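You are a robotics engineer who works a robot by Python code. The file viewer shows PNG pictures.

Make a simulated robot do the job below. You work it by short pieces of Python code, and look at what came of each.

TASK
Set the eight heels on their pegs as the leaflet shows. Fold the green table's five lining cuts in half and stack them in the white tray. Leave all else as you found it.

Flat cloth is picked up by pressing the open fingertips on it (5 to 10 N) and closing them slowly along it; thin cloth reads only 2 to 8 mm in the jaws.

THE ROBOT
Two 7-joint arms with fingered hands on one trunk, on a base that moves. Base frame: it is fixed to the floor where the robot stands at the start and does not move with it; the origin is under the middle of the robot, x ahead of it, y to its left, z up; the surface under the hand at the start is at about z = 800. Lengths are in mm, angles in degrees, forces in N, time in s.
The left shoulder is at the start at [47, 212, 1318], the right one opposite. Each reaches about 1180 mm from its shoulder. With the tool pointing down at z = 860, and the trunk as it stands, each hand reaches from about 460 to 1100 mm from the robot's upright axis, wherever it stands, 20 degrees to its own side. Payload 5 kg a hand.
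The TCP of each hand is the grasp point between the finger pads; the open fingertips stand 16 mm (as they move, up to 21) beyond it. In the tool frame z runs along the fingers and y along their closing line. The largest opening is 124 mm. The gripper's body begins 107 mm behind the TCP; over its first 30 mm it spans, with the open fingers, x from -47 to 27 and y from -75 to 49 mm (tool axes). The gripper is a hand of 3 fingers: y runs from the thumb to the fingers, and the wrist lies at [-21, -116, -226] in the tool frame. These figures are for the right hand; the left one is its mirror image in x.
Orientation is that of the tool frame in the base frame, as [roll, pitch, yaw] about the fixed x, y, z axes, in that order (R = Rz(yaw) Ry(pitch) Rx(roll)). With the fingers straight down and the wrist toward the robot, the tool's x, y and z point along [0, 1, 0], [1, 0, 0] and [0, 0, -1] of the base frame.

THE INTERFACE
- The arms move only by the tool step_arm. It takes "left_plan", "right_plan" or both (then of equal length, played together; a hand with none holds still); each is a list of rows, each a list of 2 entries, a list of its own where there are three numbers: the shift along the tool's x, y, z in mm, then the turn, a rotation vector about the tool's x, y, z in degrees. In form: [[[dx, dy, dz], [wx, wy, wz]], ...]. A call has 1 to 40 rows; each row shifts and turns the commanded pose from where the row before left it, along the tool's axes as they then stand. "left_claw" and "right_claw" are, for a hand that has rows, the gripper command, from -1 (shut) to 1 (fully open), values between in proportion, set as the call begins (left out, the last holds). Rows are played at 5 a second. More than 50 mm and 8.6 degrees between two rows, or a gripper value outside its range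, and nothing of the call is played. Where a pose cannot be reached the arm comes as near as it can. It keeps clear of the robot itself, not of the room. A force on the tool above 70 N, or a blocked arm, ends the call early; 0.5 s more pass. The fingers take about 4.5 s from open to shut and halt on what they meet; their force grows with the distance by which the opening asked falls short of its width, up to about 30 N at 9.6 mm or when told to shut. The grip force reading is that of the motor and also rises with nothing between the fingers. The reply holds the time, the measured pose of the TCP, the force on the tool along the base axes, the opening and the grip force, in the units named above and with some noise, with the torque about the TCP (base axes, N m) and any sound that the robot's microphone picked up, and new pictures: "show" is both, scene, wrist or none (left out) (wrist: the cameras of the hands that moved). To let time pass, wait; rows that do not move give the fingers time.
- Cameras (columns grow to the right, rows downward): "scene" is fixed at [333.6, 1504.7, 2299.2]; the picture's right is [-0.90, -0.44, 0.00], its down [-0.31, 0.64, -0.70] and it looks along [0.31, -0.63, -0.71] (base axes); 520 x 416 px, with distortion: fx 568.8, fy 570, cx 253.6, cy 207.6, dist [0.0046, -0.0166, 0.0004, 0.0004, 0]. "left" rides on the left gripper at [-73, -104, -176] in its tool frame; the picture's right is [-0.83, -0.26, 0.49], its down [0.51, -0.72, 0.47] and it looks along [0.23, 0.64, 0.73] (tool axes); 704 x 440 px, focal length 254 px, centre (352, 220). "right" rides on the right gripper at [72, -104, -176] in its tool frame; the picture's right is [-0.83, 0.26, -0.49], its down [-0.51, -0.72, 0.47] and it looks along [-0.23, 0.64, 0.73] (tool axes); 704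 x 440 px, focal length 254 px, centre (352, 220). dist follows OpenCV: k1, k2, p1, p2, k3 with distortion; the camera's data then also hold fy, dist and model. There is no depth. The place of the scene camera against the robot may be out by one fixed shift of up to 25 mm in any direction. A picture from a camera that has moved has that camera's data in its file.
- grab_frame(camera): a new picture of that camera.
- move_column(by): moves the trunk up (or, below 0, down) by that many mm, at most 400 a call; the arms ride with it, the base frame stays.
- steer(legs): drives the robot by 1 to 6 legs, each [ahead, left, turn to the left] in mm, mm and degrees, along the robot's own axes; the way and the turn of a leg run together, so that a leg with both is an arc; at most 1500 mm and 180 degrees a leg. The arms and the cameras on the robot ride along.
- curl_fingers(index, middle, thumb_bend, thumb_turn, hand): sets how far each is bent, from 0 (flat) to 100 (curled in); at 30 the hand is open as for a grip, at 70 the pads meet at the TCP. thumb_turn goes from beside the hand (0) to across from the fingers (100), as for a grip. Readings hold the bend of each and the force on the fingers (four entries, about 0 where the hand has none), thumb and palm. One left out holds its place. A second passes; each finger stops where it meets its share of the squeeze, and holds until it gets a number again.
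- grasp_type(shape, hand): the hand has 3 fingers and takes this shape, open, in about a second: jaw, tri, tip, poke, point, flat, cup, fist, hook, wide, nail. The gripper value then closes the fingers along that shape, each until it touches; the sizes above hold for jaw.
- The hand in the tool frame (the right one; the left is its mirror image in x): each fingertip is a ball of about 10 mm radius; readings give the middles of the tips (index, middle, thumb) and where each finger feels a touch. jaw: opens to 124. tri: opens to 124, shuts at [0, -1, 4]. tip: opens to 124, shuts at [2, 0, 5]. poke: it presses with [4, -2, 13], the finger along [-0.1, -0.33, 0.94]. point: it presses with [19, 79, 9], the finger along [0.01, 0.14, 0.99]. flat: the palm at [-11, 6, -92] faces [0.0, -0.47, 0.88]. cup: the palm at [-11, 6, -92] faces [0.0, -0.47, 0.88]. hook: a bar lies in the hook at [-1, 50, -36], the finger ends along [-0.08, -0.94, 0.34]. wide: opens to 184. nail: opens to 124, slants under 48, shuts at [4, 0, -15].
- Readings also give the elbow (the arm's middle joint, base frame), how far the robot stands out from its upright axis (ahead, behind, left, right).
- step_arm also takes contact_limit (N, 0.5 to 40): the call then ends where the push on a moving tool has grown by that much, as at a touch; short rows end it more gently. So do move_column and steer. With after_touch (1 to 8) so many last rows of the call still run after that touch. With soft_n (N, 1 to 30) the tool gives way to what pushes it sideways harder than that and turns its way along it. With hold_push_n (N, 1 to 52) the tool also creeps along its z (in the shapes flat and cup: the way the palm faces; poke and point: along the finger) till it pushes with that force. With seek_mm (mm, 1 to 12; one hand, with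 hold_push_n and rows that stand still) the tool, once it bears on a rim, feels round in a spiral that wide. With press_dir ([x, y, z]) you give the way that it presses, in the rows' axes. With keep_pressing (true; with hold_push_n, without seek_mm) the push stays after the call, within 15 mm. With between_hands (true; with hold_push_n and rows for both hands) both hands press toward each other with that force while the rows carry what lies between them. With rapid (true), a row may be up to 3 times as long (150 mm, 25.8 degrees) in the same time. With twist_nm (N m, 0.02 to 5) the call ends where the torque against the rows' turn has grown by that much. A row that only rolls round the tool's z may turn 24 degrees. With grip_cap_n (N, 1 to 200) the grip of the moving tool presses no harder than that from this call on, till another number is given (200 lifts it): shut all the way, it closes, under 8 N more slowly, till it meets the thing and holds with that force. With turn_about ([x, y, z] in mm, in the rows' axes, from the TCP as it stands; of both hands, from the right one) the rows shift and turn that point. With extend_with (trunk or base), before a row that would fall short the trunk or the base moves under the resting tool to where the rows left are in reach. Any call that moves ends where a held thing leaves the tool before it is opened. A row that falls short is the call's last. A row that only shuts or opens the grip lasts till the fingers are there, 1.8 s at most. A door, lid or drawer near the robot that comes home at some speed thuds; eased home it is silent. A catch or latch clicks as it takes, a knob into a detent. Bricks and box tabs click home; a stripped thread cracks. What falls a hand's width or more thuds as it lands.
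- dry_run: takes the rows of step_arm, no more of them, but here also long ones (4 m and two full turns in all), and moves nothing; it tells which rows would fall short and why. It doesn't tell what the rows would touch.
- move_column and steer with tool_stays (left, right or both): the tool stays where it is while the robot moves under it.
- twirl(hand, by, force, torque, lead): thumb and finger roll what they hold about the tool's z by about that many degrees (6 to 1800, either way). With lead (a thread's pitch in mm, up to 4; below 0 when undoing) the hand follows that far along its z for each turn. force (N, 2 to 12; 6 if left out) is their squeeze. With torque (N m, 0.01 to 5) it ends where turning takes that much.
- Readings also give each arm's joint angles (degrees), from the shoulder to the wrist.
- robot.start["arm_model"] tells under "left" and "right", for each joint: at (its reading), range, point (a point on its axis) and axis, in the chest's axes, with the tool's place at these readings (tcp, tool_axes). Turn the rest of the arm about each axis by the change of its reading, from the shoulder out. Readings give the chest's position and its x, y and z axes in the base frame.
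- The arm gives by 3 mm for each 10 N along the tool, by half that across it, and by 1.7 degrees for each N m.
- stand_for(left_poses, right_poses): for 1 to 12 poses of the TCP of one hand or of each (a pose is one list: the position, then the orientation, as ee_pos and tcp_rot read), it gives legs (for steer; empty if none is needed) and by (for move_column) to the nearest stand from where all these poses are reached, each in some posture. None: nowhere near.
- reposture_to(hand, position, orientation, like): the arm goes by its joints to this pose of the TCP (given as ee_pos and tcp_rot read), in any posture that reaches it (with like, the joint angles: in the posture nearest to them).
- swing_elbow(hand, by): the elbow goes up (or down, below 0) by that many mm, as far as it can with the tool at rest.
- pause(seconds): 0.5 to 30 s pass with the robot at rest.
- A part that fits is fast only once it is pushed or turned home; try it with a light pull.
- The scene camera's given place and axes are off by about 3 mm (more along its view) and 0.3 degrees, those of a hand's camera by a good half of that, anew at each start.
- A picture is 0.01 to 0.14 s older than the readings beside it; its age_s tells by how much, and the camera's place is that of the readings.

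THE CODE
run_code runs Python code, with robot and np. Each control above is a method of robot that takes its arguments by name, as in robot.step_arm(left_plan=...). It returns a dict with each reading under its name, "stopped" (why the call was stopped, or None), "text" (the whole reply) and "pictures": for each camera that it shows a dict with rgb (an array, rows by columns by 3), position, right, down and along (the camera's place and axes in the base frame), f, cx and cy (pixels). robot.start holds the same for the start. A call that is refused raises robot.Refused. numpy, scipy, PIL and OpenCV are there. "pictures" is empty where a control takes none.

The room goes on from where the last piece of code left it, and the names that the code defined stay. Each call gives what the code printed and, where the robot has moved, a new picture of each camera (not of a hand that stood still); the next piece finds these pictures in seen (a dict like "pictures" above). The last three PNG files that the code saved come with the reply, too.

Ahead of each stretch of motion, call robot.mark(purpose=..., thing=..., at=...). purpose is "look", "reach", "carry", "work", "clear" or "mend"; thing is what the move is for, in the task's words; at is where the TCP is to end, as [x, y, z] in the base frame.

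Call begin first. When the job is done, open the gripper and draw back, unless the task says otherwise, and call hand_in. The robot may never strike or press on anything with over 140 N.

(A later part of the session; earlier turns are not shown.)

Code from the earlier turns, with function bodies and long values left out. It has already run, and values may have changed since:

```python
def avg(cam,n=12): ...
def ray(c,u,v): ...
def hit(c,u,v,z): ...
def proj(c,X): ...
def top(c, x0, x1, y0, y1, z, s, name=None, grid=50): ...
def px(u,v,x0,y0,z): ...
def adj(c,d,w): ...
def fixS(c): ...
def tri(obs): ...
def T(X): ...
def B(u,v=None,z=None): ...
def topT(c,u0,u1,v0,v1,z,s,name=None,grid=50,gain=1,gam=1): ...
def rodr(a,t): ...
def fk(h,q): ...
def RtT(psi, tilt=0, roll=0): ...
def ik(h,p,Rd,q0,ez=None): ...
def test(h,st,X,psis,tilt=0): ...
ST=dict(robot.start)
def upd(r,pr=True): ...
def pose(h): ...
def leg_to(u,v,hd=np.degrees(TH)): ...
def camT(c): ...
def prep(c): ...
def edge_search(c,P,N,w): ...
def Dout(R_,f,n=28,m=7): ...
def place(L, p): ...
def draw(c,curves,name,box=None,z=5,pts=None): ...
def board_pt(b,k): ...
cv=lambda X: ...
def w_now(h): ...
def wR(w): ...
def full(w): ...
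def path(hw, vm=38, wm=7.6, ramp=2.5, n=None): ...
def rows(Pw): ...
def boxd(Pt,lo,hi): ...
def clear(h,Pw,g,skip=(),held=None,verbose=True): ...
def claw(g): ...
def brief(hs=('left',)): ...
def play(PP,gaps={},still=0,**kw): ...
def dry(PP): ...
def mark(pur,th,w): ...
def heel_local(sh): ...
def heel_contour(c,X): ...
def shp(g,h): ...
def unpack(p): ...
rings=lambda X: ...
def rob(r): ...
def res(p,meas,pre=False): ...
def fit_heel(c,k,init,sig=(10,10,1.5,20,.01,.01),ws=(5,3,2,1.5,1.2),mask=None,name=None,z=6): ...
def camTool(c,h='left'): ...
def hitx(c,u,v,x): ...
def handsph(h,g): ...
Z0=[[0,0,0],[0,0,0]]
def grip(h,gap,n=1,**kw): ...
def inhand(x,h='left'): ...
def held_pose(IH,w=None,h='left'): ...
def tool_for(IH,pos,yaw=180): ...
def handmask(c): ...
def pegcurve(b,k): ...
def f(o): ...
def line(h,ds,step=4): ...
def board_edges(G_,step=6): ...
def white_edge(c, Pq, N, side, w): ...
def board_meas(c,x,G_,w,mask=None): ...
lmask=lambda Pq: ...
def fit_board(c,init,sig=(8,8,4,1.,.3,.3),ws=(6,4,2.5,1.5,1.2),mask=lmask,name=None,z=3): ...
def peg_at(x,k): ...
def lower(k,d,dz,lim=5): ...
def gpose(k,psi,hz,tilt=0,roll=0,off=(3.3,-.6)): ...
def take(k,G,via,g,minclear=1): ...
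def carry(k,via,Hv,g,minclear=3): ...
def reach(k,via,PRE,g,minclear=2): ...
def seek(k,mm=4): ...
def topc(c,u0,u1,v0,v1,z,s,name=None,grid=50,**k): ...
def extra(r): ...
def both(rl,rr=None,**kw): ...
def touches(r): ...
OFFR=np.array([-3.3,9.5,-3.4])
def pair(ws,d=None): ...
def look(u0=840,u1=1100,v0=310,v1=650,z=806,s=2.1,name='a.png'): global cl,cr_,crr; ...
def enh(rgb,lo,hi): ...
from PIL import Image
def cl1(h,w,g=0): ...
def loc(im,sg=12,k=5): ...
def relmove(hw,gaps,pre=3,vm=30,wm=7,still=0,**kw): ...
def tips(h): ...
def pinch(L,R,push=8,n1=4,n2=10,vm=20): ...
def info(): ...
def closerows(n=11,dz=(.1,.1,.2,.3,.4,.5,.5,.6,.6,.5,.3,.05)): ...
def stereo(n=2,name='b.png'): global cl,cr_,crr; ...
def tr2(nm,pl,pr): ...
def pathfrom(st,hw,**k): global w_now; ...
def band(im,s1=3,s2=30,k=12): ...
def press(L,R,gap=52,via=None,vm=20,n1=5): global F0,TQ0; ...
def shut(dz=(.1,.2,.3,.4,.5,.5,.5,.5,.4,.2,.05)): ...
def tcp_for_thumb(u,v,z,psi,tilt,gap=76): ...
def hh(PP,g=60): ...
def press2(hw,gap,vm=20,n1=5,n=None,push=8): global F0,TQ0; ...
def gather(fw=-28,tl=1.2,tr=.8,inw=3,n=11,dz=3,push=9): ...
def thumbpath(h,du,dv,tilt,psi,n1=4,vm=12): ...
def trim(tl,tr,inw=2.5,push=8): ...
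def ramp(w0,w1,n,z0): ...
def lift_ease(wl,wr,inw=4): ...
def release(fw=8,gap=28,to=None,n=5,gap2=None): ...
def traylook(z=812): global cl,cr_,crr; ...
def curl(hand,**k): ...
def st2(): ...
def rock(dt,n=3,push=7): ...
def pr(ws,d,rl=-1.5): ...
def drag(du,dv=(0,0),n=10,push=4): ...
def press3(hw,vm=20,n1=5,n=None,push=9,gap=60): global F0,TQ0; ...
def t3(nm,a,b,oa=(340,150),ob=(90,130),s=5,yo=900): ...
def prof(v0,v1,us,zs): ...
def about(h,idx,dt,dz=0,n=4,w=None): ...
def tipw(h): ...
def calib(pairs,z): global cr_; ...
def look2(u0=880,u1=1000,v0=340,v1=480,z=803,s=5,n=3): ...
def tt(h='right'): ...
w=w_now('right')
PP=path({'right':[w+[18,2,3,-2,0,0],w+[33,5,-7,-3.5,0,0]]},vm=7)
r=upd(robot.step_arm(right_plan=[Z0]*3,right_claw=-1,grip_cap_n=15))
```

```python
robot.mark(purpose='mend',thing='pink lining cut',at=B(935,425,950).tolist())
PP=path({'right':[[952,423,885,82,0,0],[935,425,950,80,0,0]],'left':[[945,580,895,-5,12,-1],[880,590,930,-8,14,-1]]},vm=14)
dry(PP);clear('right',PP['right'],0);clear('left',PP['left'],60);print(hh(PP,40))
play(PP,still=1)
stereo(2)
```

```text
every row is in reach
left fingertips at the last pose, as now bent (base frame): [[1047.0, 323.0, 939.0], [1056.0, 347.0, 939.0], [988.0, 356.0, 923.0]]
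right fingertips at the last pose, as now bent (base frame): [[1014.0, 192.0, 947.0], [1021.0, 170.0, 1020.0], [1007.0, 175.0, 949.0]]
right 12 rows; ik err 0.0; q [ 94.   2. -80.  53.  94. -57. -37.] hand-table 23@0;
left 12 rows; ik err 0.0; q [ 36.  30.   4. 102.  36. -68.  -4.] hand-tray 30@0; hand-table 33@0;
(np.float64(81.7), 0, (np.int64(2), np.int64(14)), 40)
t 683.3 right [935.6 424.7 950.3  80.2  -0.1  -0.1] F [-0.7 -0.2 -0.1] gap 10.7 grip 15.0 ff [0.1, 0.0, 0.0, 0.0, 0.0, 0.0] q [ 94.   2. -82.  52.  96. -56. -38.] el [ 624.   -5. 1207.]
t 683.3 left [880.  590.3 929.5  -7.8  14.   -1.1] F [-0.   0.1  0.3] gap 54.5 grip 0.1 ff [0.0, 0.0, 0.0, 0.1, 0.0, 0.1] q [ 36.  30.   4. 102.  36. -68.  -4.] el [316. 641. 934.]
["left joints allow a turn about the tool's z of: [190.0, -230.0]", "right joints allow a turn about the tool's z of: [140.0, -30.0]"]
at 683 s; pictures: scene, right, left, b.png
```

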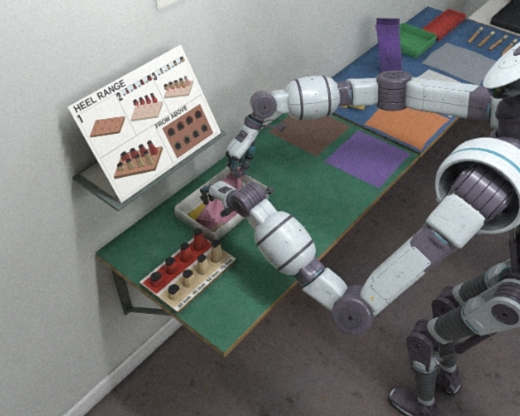

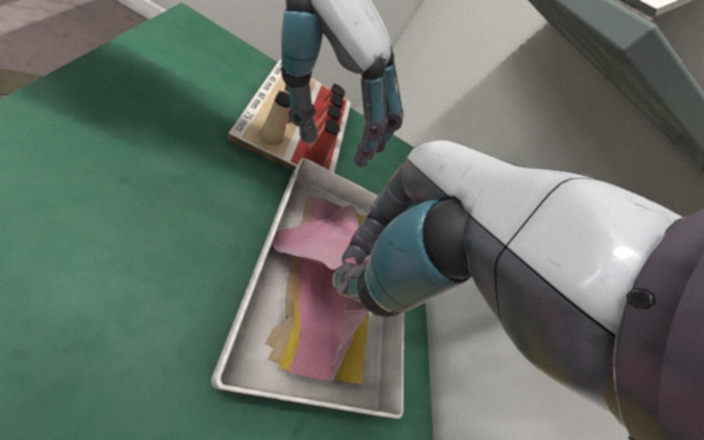

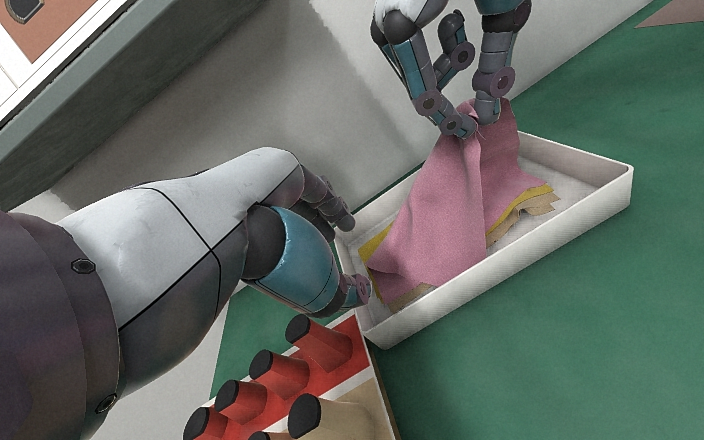

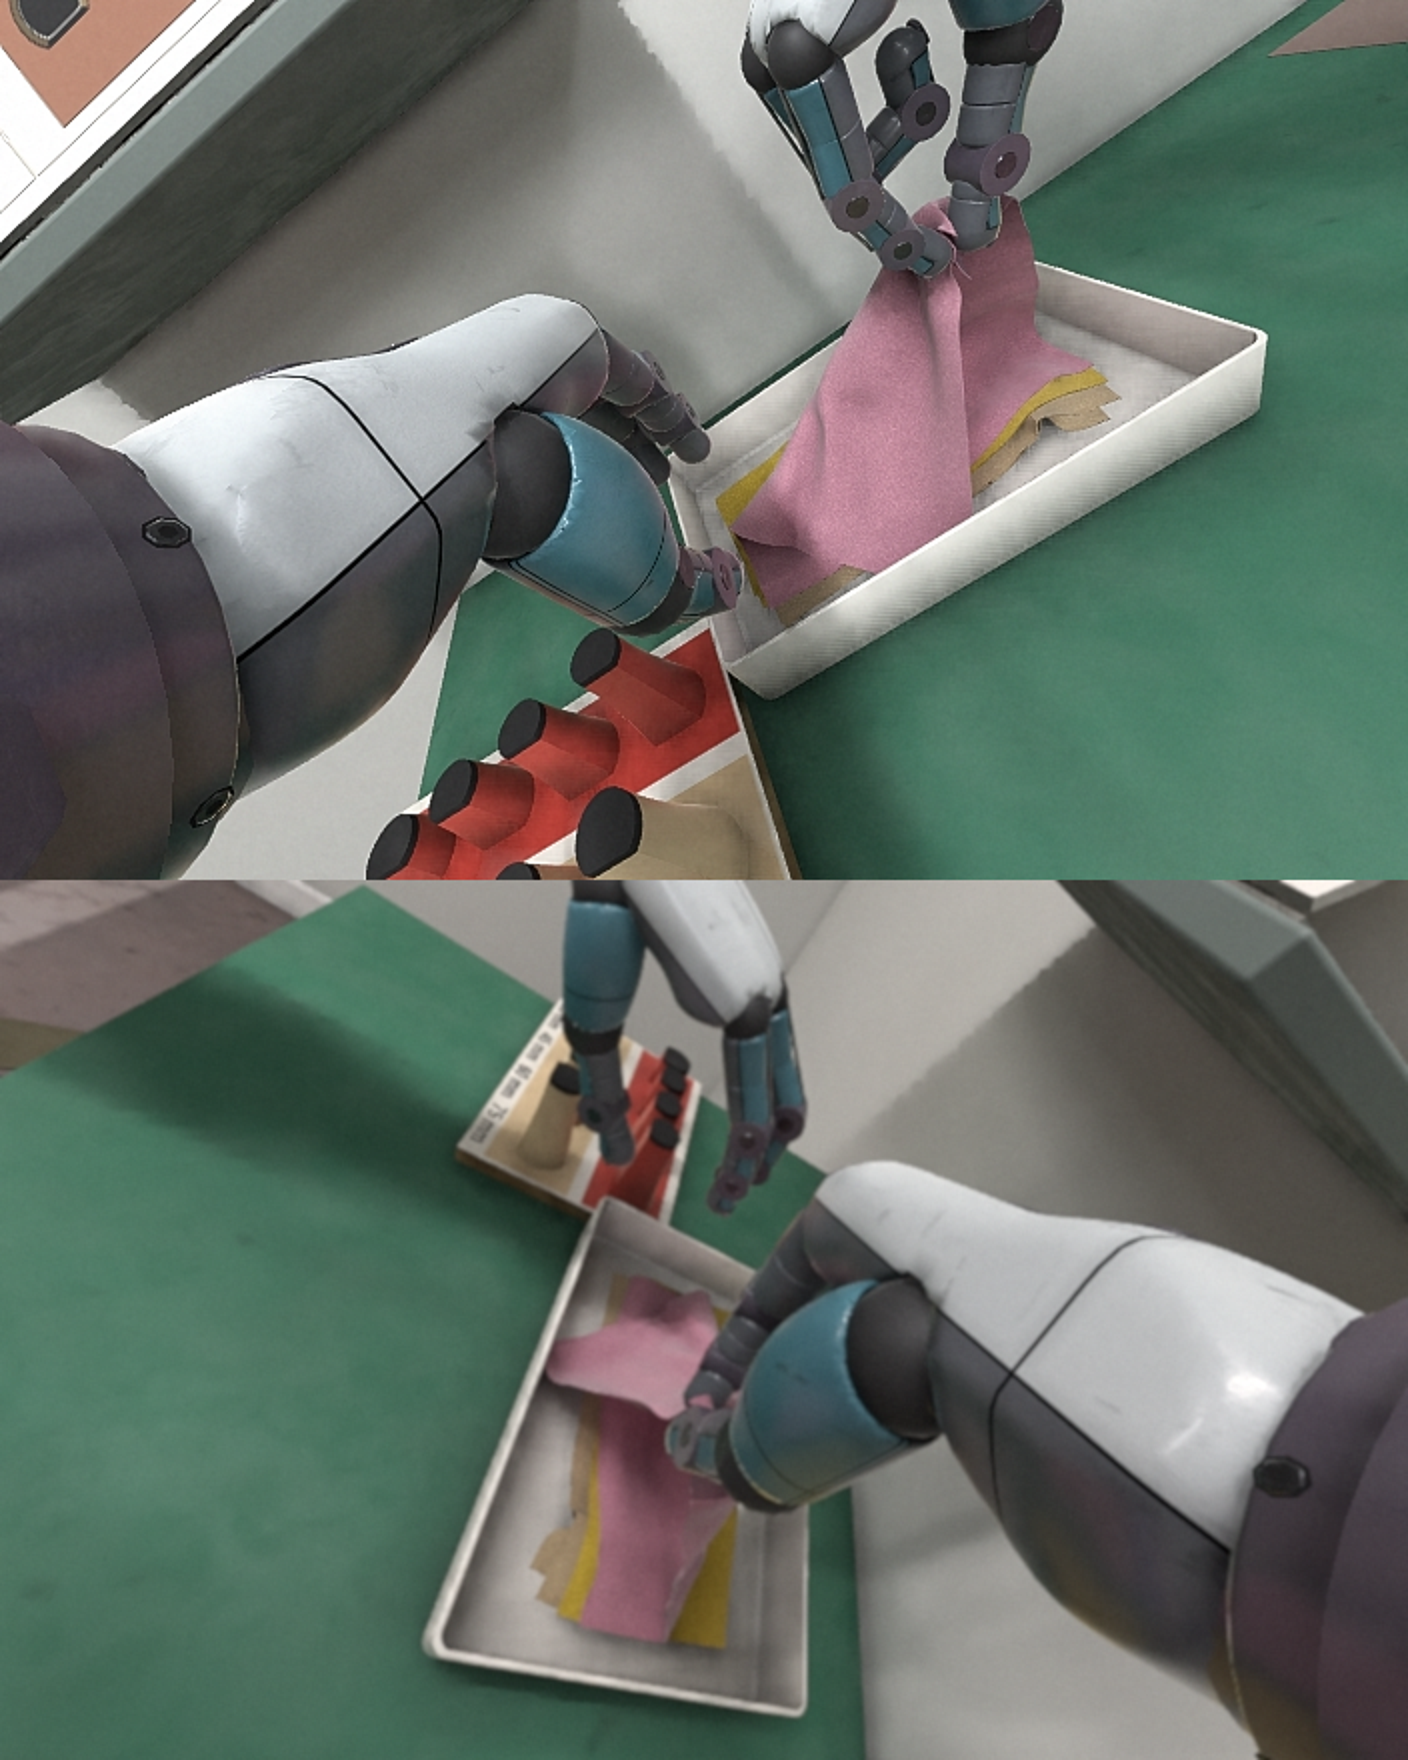

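```python
robot.mark(purpose='mend',thing='pink lining cut',at=B(880,400,1130).tolist())
PP=path({'right':[[915,425,1040,82,0,0],[880,400,1130,86,0,0]]},vm=20)
dry(PP);clear('right',PP['right'],0)
play(PP,still=2)
stereo(2)
```

```text
every row is in reach
right fingertips at the last pose, as now bent (base frame): [[953.0, 182.0, 1127.0], [962.0, 162.0, 1202.0], [947.0, 164.0, 1129.0]]
right 13 rows; ik err 0.0; q [104.  10. -78.  70. 100. -66. -30.] hand-shelf 6@5;
t 686.5 right [ 879.5  400.3 1130.9   85.9   -0.1    0.1] F [-0.7  0.1 -0.2] gap 10.4 grip 14.9 ff [0.0, 0.0, 0.0, 0.0, 0.0, 0.0] q [105.  10. -78.  70. 100. -66. -30.] el [ 634.  -70. 1293.]
["right joints allow a turn about the tool's z of: [180.0, -60.0]"]
at 688 s; pictures: scene, right, b.png
```

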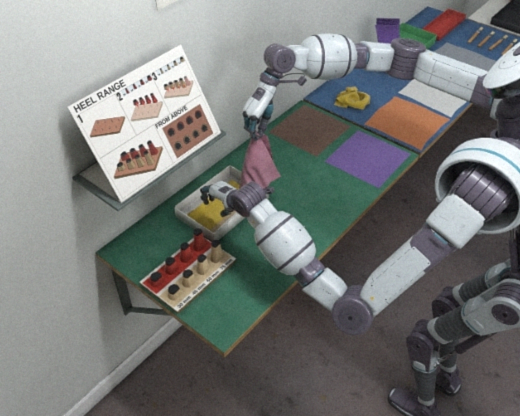

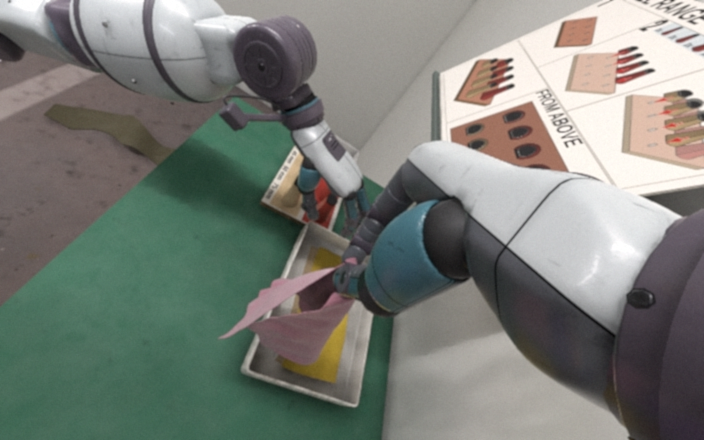

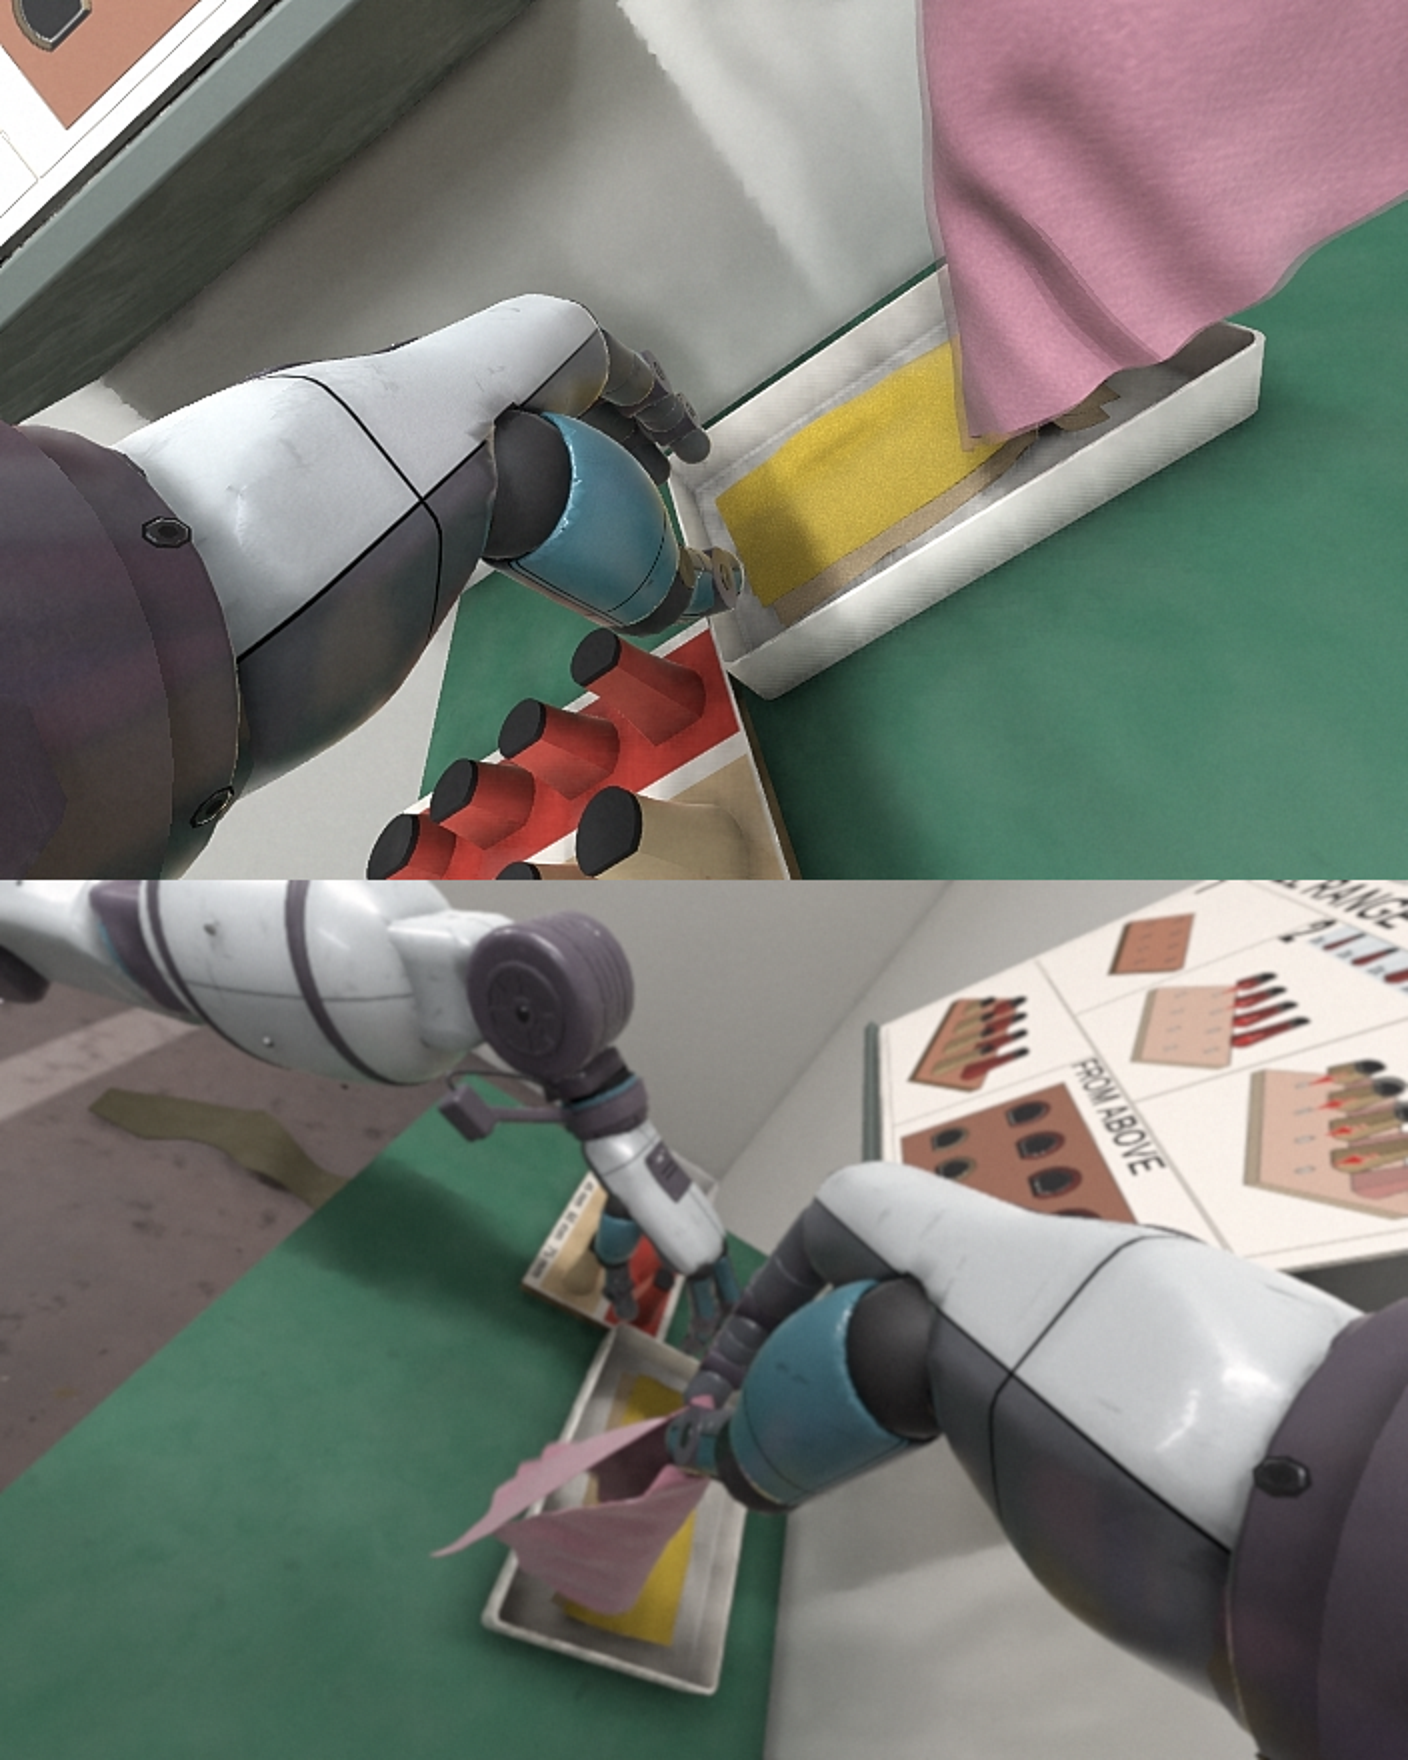

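```python
cs=camT(fixS(avg('scene',4)));cl=camT(avg('left',1));crr=camT(avg('right',1));cr_=adj(crr,-OFFR,np.zeros(3))
A=Image.fromarray(cs['rgb'][90:250,190:330]).resize((140*6,160*6),Image.BICUBIC)
Bq=Image.fromarray(crr['rgb'][230:390,200:380]).resize((180*6,160*6),Image.BICUBIC)
Image.fromarray(np.hstack([np.array(A),np.array(Bq)])).save('a.png')
Image.fromarray(cl['rgb']).resize((1408,880),Image.BICUBIC).save('b.png')
print(cs['position'],cl['position'],cr_['position'])
```

```text
[ -59.01513804 1535.62285695 2291.2666511 ] [ 728.38644866  540.42065228 1078.4       ] [ 803.19920385  292.20547505 1309.7       ]
at 690 s; pictures: a.png, b.png
```

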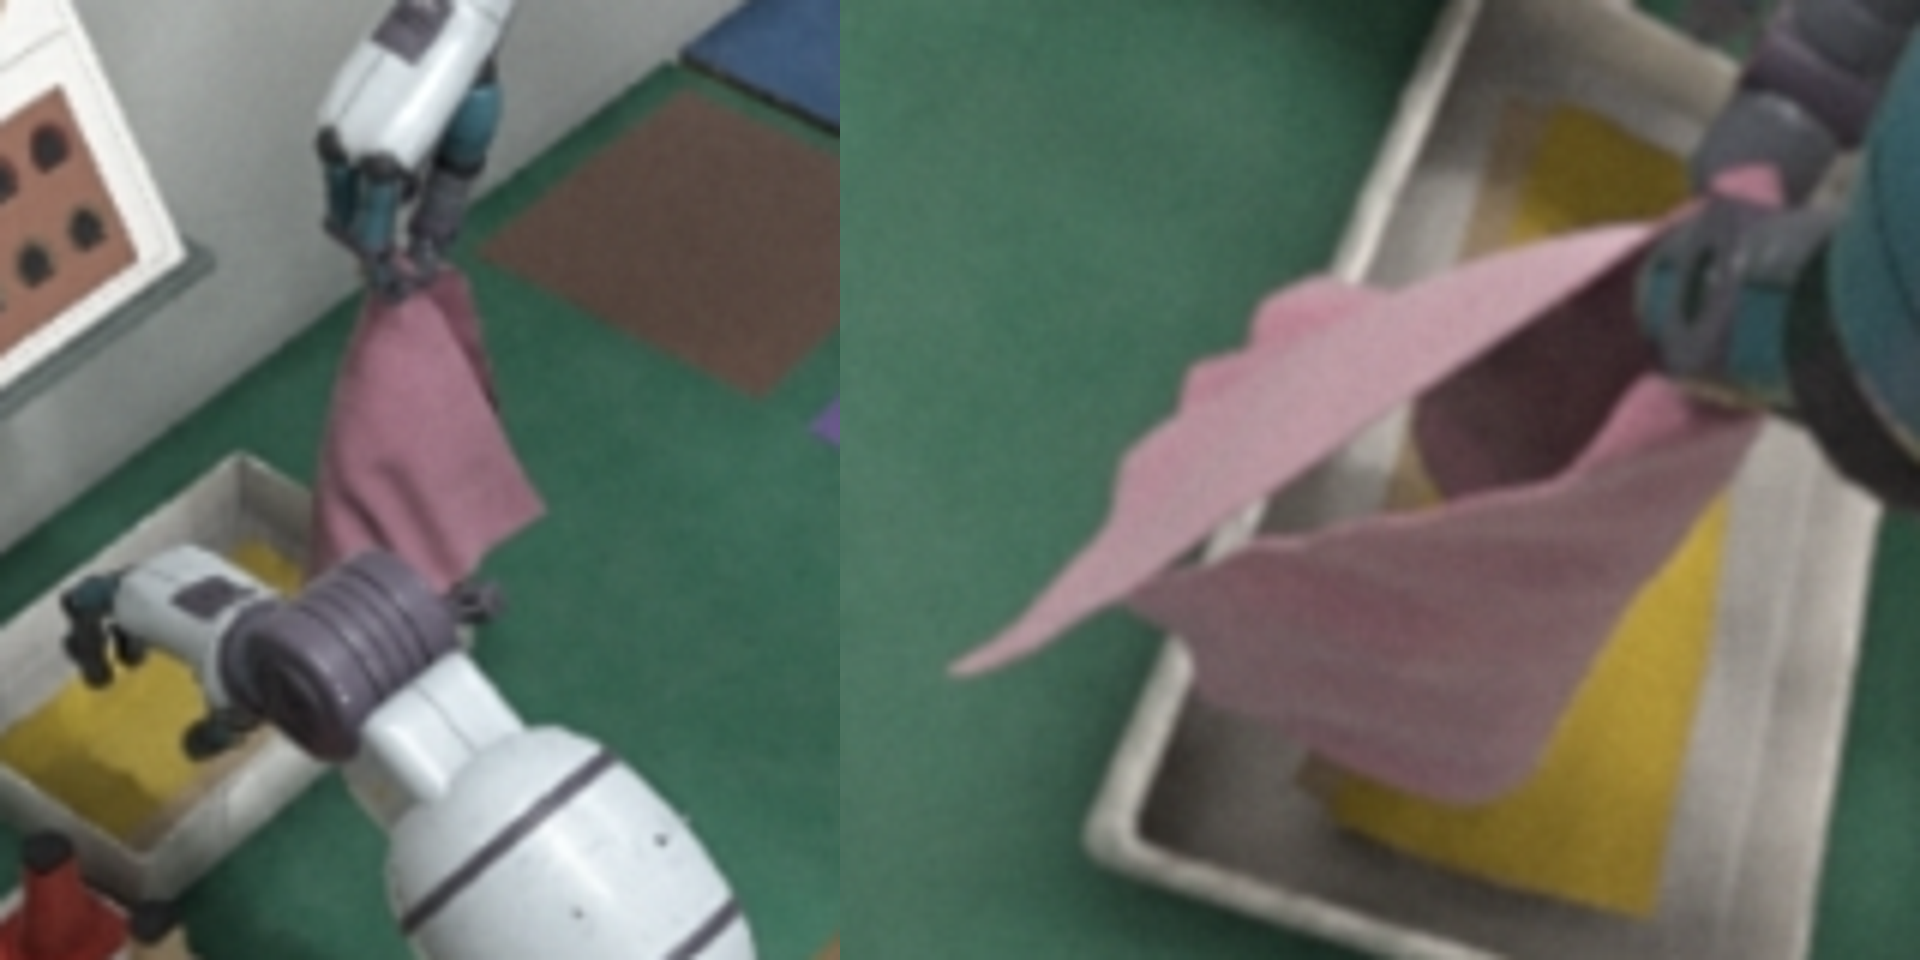

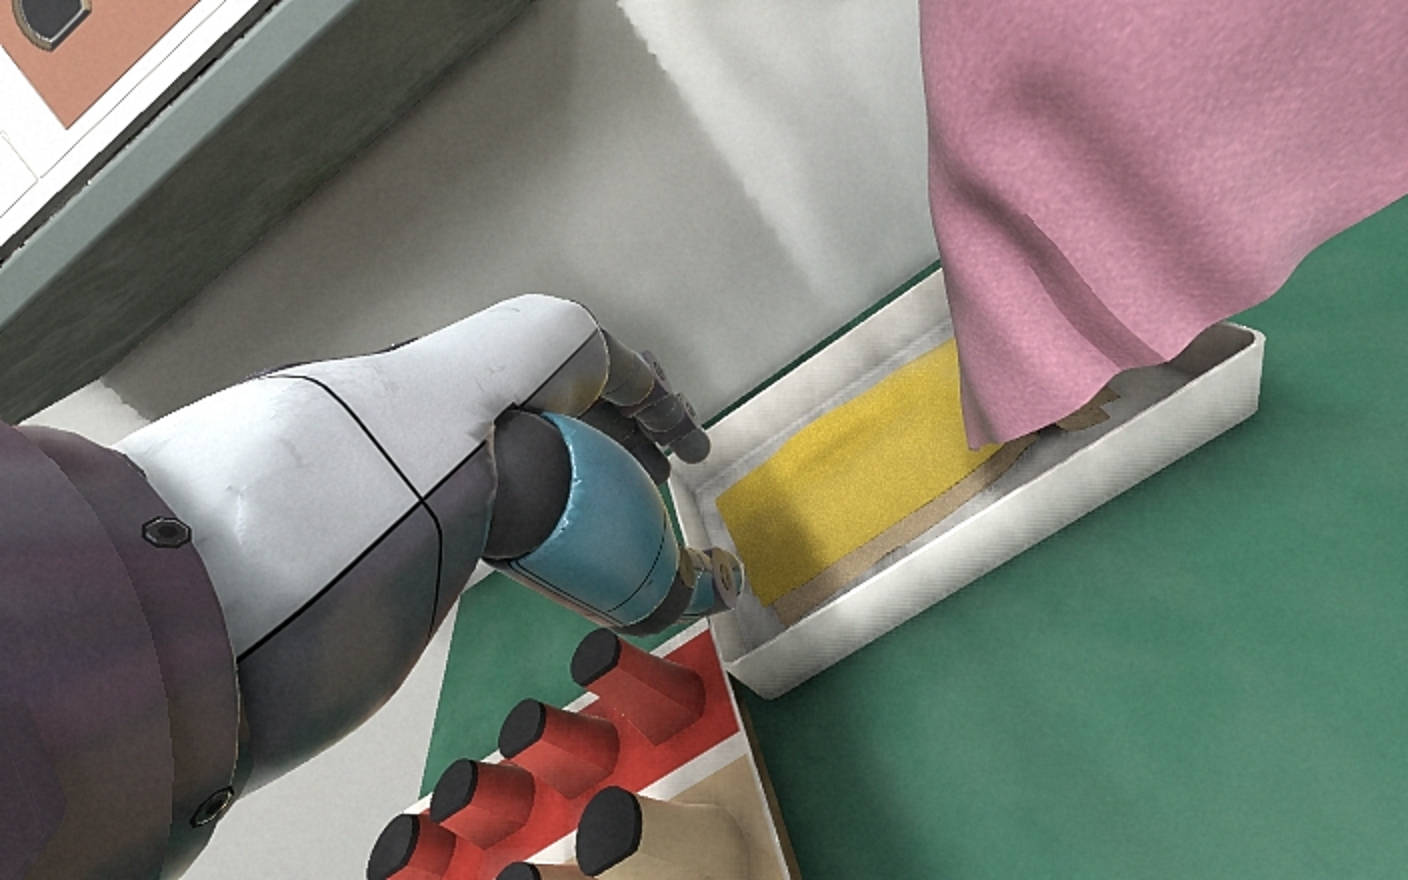

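```python
X,e=tri([(cs,(280.7,175.0)),(cr_,(217.6,341.6))]);print(X.round(1),e)
P=np.array(tipw('right')[0]);print(P,np.linalg.norm(X-P))
# lowest corner
Xb,e=tri([(cl,(487,225)),(cr_,(200+(1450-840)/6,230+500/6))]);print(Xb.round(),e)
for z in(830,850,870,890): 
    d=ray(cl,487,225);print(z,(cl['position']+d*(z-cl['position'][2])/d[2]).round(),np.linalg.norm(cl['position']+d*(z-cl['position'][2])/d[2]-P).round())
```

```text
[817.8 338.9 943.1] [0.6, 2.06]
[ 880.6  403.6 1130.2] 207.67943444153244
[940. 444. 812.] [1.47, 0.88]
830 [927. 451. 830.] 307.0
850 [911. 458. 850.] 287.0
870 [895. 465. 870.] 268.0
890 [879. 473. 890.] 250.0
at 690 s; pictures: none, as the robot has not moved
```

```python
robot.mark(purpose='mend',thing='pink lining cut',at=B(570,390,1140).tolist())
PP=path({'right':[[850,395,1172,78,0,0],[700,392,1180,35,0,0],[570,390,1140,-4,0,0]]},vm=22,wm=6)
r=dry(PP);b=clear('right',PP['right'],0)
PP2=dict(PP);PP2['left']=np.array([w_now('left')]*len(PP['right']));print(hh(PP2,40))
```

```text
every row is in reach
right fingertips at the last pose, as now bent (base frame): [[663.0, 235.0, 1135.0], [642.0, 225.0, 1210.0], [645.0, 241.0, 1137.0]]
right 19 rows; ik err 0.0; q [ 115.    5.  -89.  124.   65. -107.  118.] 
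(np.float64(139.5), 10, (np.int64(36), np.int64(0)), 40)
at 690 s; pictures: scene
```

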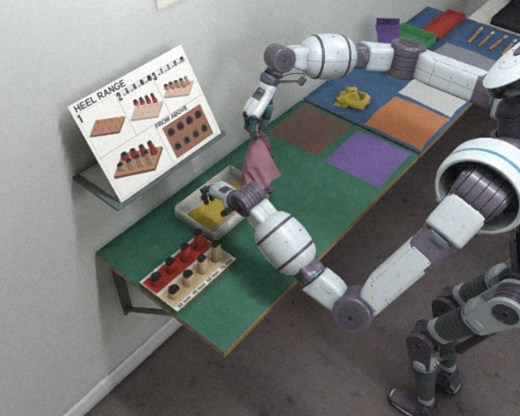

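```python
PP=path({'right':[[850,395,1172,78,2,0],[700,392,1180,35,12,0],[570,390,1140,-4,22,0]]},vm=22,wm=6)
r=dry(PP);b=clear('right',PP['right'],0)
play(PP,still=3)
def look3():
    global cs,cl,crr,cr_
    cs=camT(fixS(avg('scene',4)));cl=camT(avg('left',1));crr=camT(avg('right',1));cr_=adj(crr,-OFFR,np.zeros(3))
    Image.fromarray(np.vstack([cl['rgb'],crr['rgb']]).astype(np.uint8)).resize((1408,1760),Image.BICUBIC).save('b.png')
    Image.fromarray(cs['rgb'][110:330,160:440]).resize((280*5,220*5),Image.BICUBIC).save('a.png')
look3()
```

```text
every row is in reach
right fingertips at the last pose, as now bent (base frame): [[663.0, 235.0, 1140.0], [618.0, 234.0, 1203.0], [646.0, 240.0, 1135.0]]
right 19 rows; ik err 0.0; q [ 125.   -3. -101.  129.   53. -113.  132.] 
t 694.4 right [ 570.2  390.3 1138.6   -4.2   22.2    0.2] F [-0.3  0.2 -0.5] gap 10.4 grip 15.1 ff [0.0, 0.0, 0.1, 0.1, 0.0, 0.1] q [ 122.   -3. -100.  129.   51. -115.  131.] el [ 622.   35. 1428.]
["right joints allow a turn about the tool's z of: [40.0, -110.0]"]
at 696 s; pictures: scene, right, b.png, a.png
```

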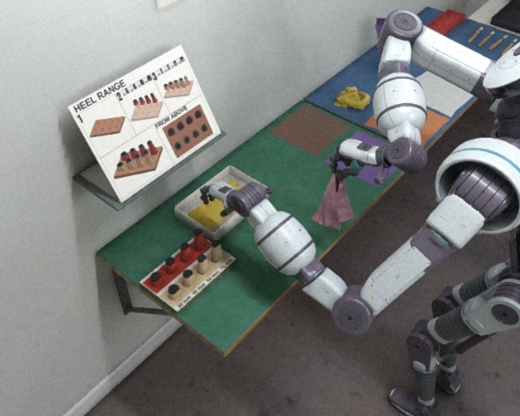

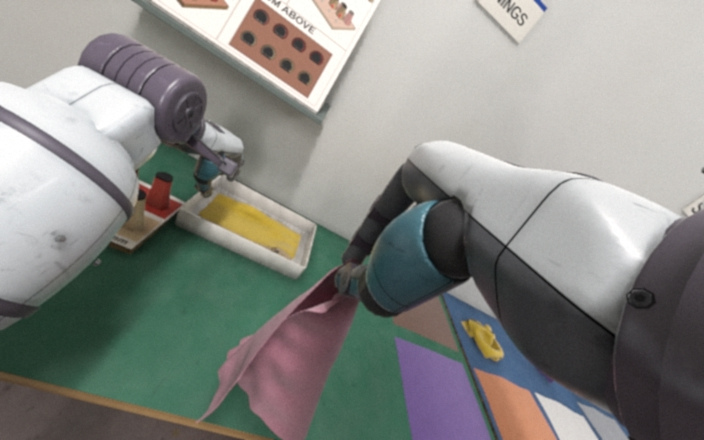

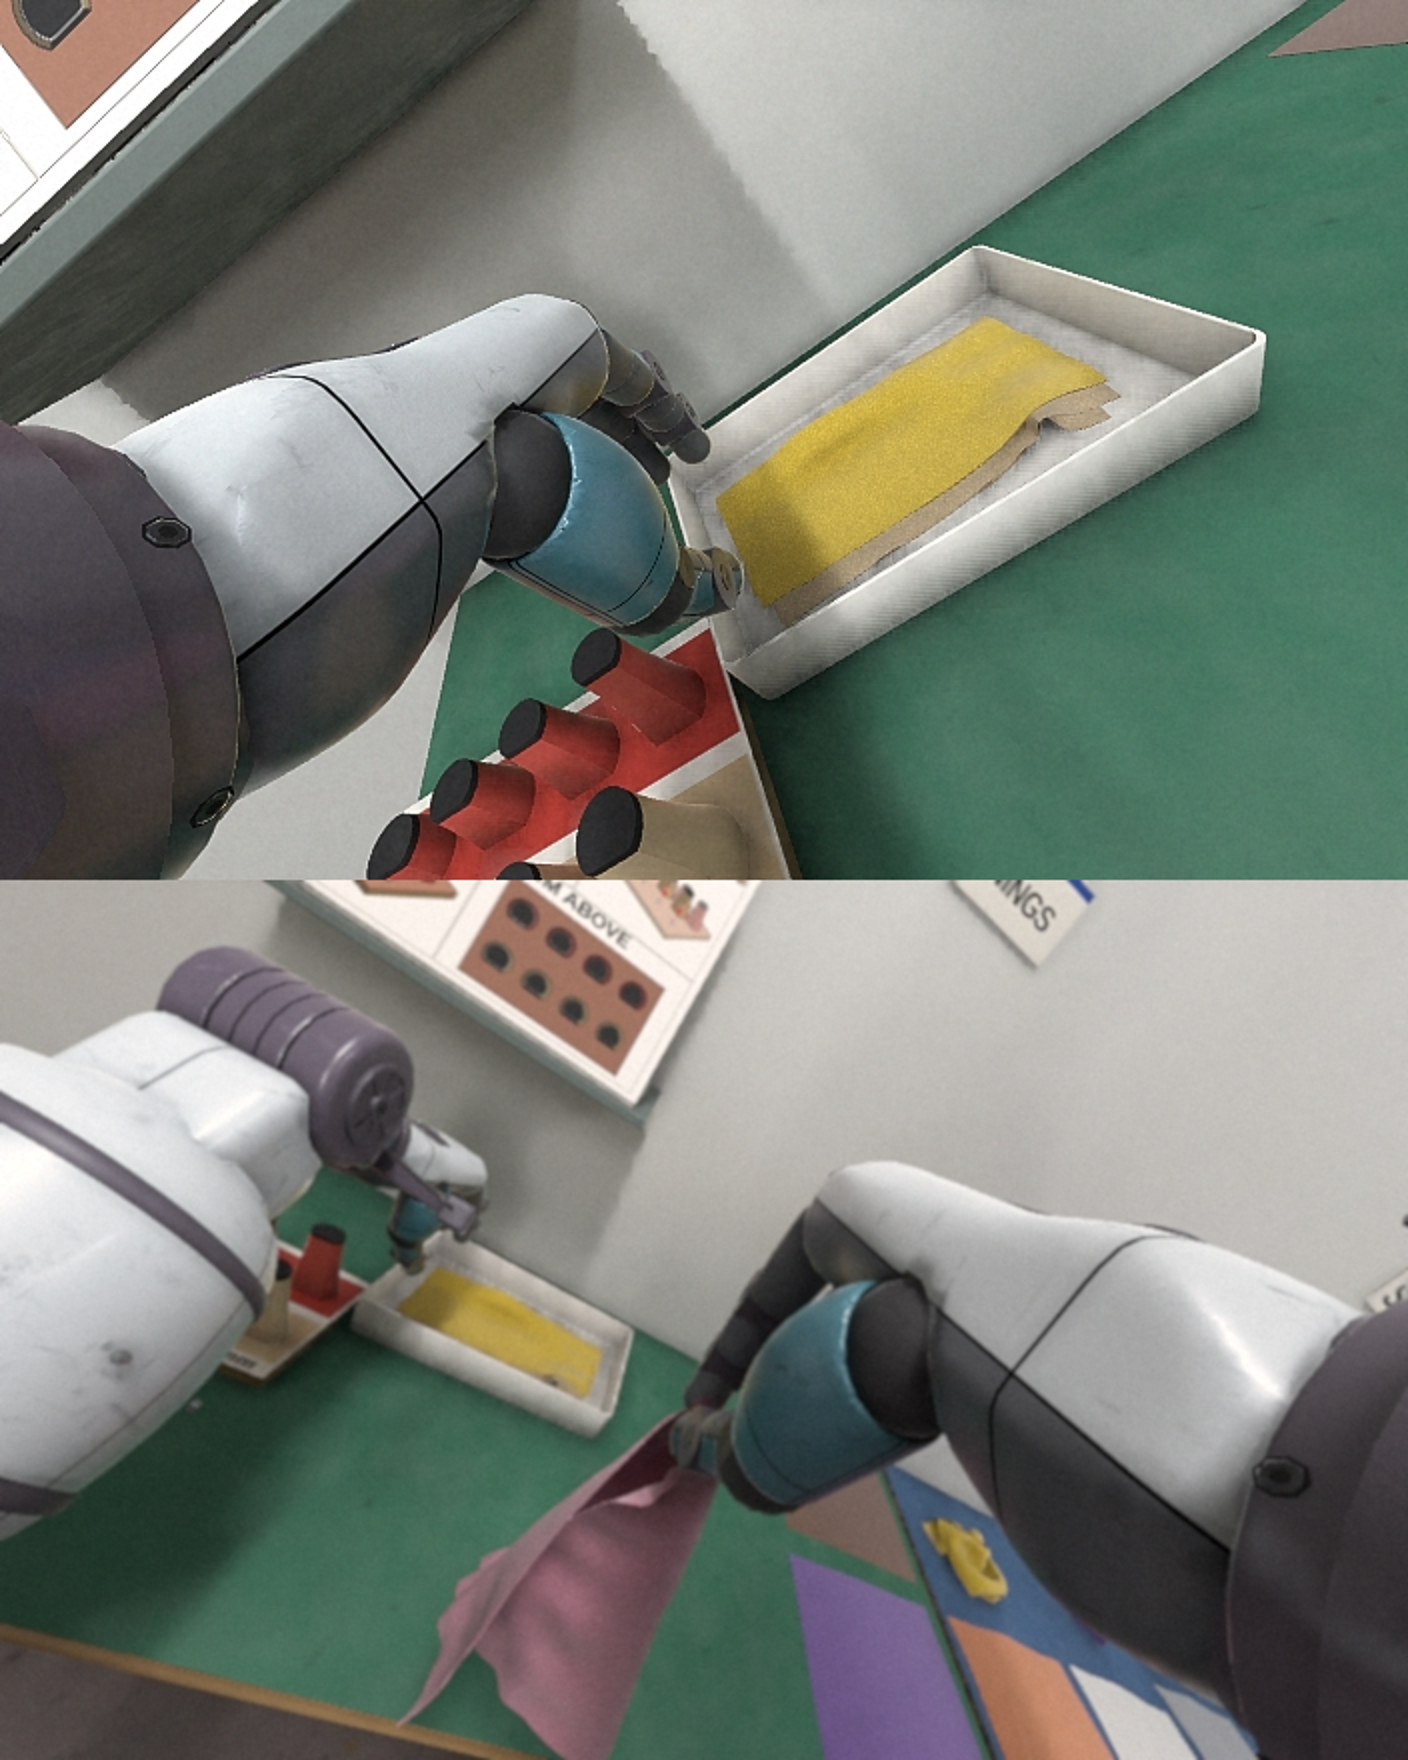

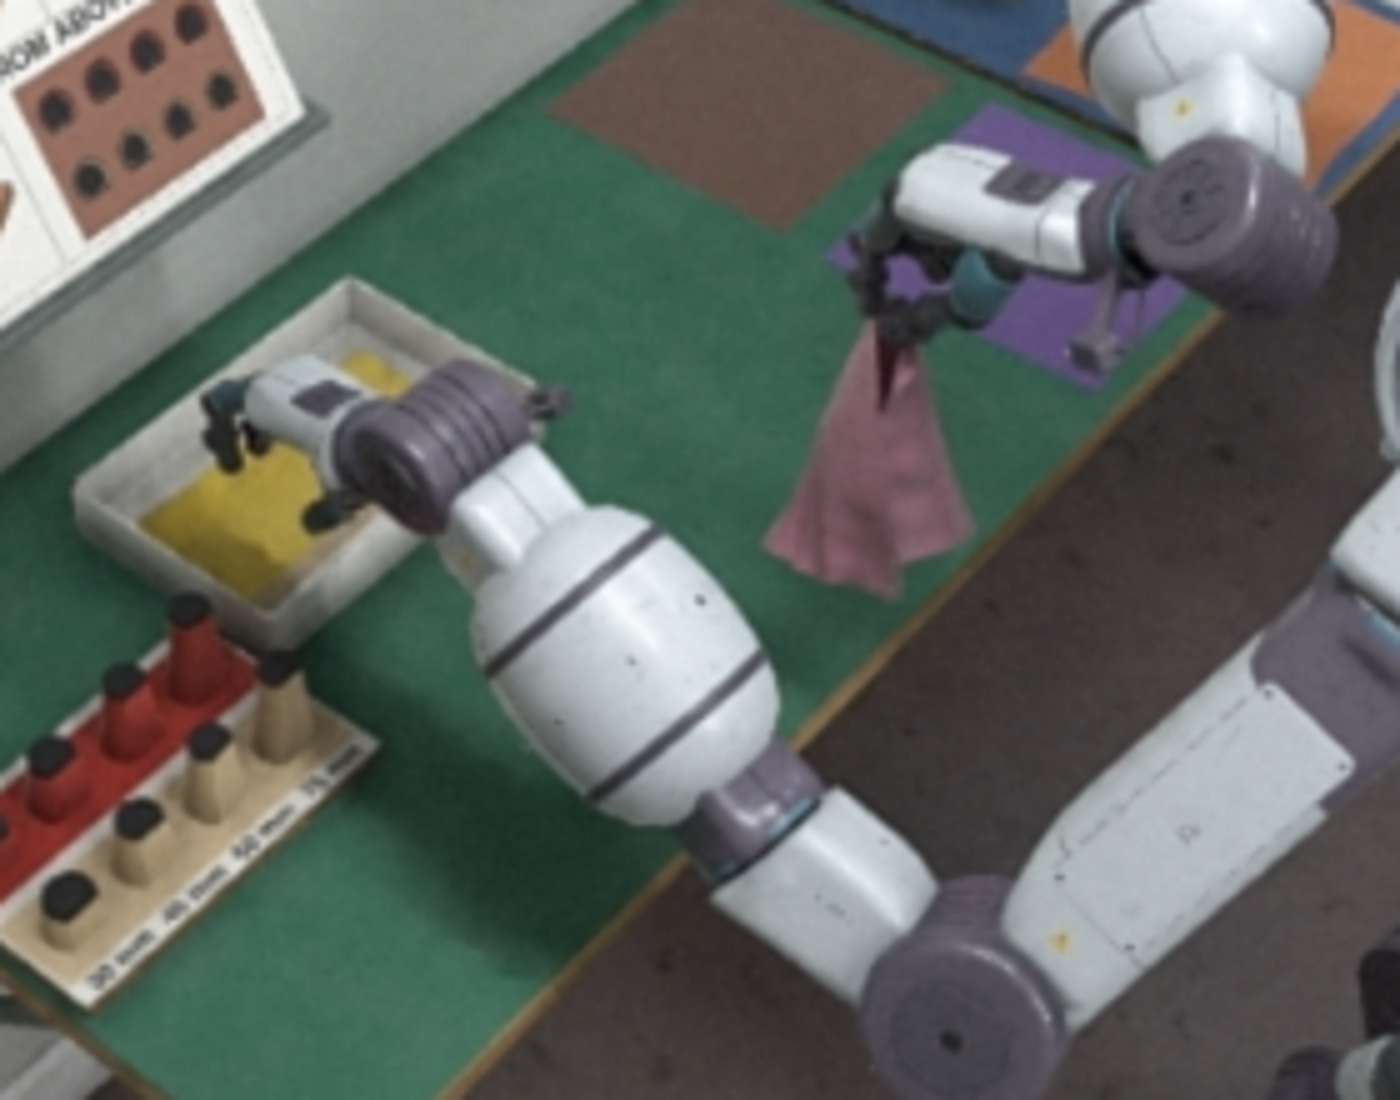

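```python
P=np.mean([tipw('right')[0],tipw('right')[2]],0);print('pinch',P)
for nm,s_ in(('a',(338.6,229)),('b',(312.6,218.2)),('c',(354.2,215.2))):
    for nm2,r_ in(('tipL',(199.5,422)),('tipR',(238,381))):
        X,e=tri([(cs,s_),(cr_,r_)]);print(nm,nm2,X.round(),e,np.linalg.norm(X-P).round())
    d=ray(cs,*s_)
    print([((cs['position']+d*(z-cs['position'][2])/d[2]).round().tolist(),round(np.linalg.norm(cs['position']+d*(z-cs['position'][2])/d[2]-P))) for z in(830,860,890,920,950)])
A=Image.fromarray(cs['rgb'][160:240,300:370]).resize((70*12,80*12),Image.BICUBIC)
Bq=Image.fromarray(crr['rgb'][248:440,185:377]).resize((960,960),Image.BICUBIC)
Image.fromarray(np.hstack([enh(np.array(A),20,170),enh(np.array(Bq),20,190)])).save('a.png')
```

```text
pinch [ 578.4   382.25 1140.75]
a tipL [519. 425. 948.] [0.24, 1.02] 206.0
a tipR [547. 404. 931.] [6.21, 23.14] 213.0
[([569.0, 328.0, 830.0], 316), ([556.0, 353.0, 860.0], 283), ([543.0, 378.0, 890.0], 253), ([530.0, 402.0, 920.0], 227), ([517.0, 427.0, 950.0], 205)]
b tipL [567. 433. 939.] [13.54, 52.01] 209.0
b tipR [618. 391. 879.] [6.79, 20.03] 264.0
[([668.0, 344.0, 830.0], 326), ([653.0, 369.0, 860.0], 291), ([638.0, 393.0, 890.0], 258), ([623.0, 418.0, 920.0], 228), ([608.0, 442.0, 950.0], 202)]
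c tipL [ 475.  438. 1057.] [2.72, 18.55] 144.0
c tipR [ 491.  427. 1053.] [6.78, 38.79] 132.0
[([564.0, 237.0, 830.0], 343), ([551.0, 264.0, 860.0], 306), ([538.0, 291.0, 890.0], 270), ([525.0, 317.0, 920.0], 236), ([512.0, 344.0, 950.0], 205)]
at 696 s; pictures: a.png
```

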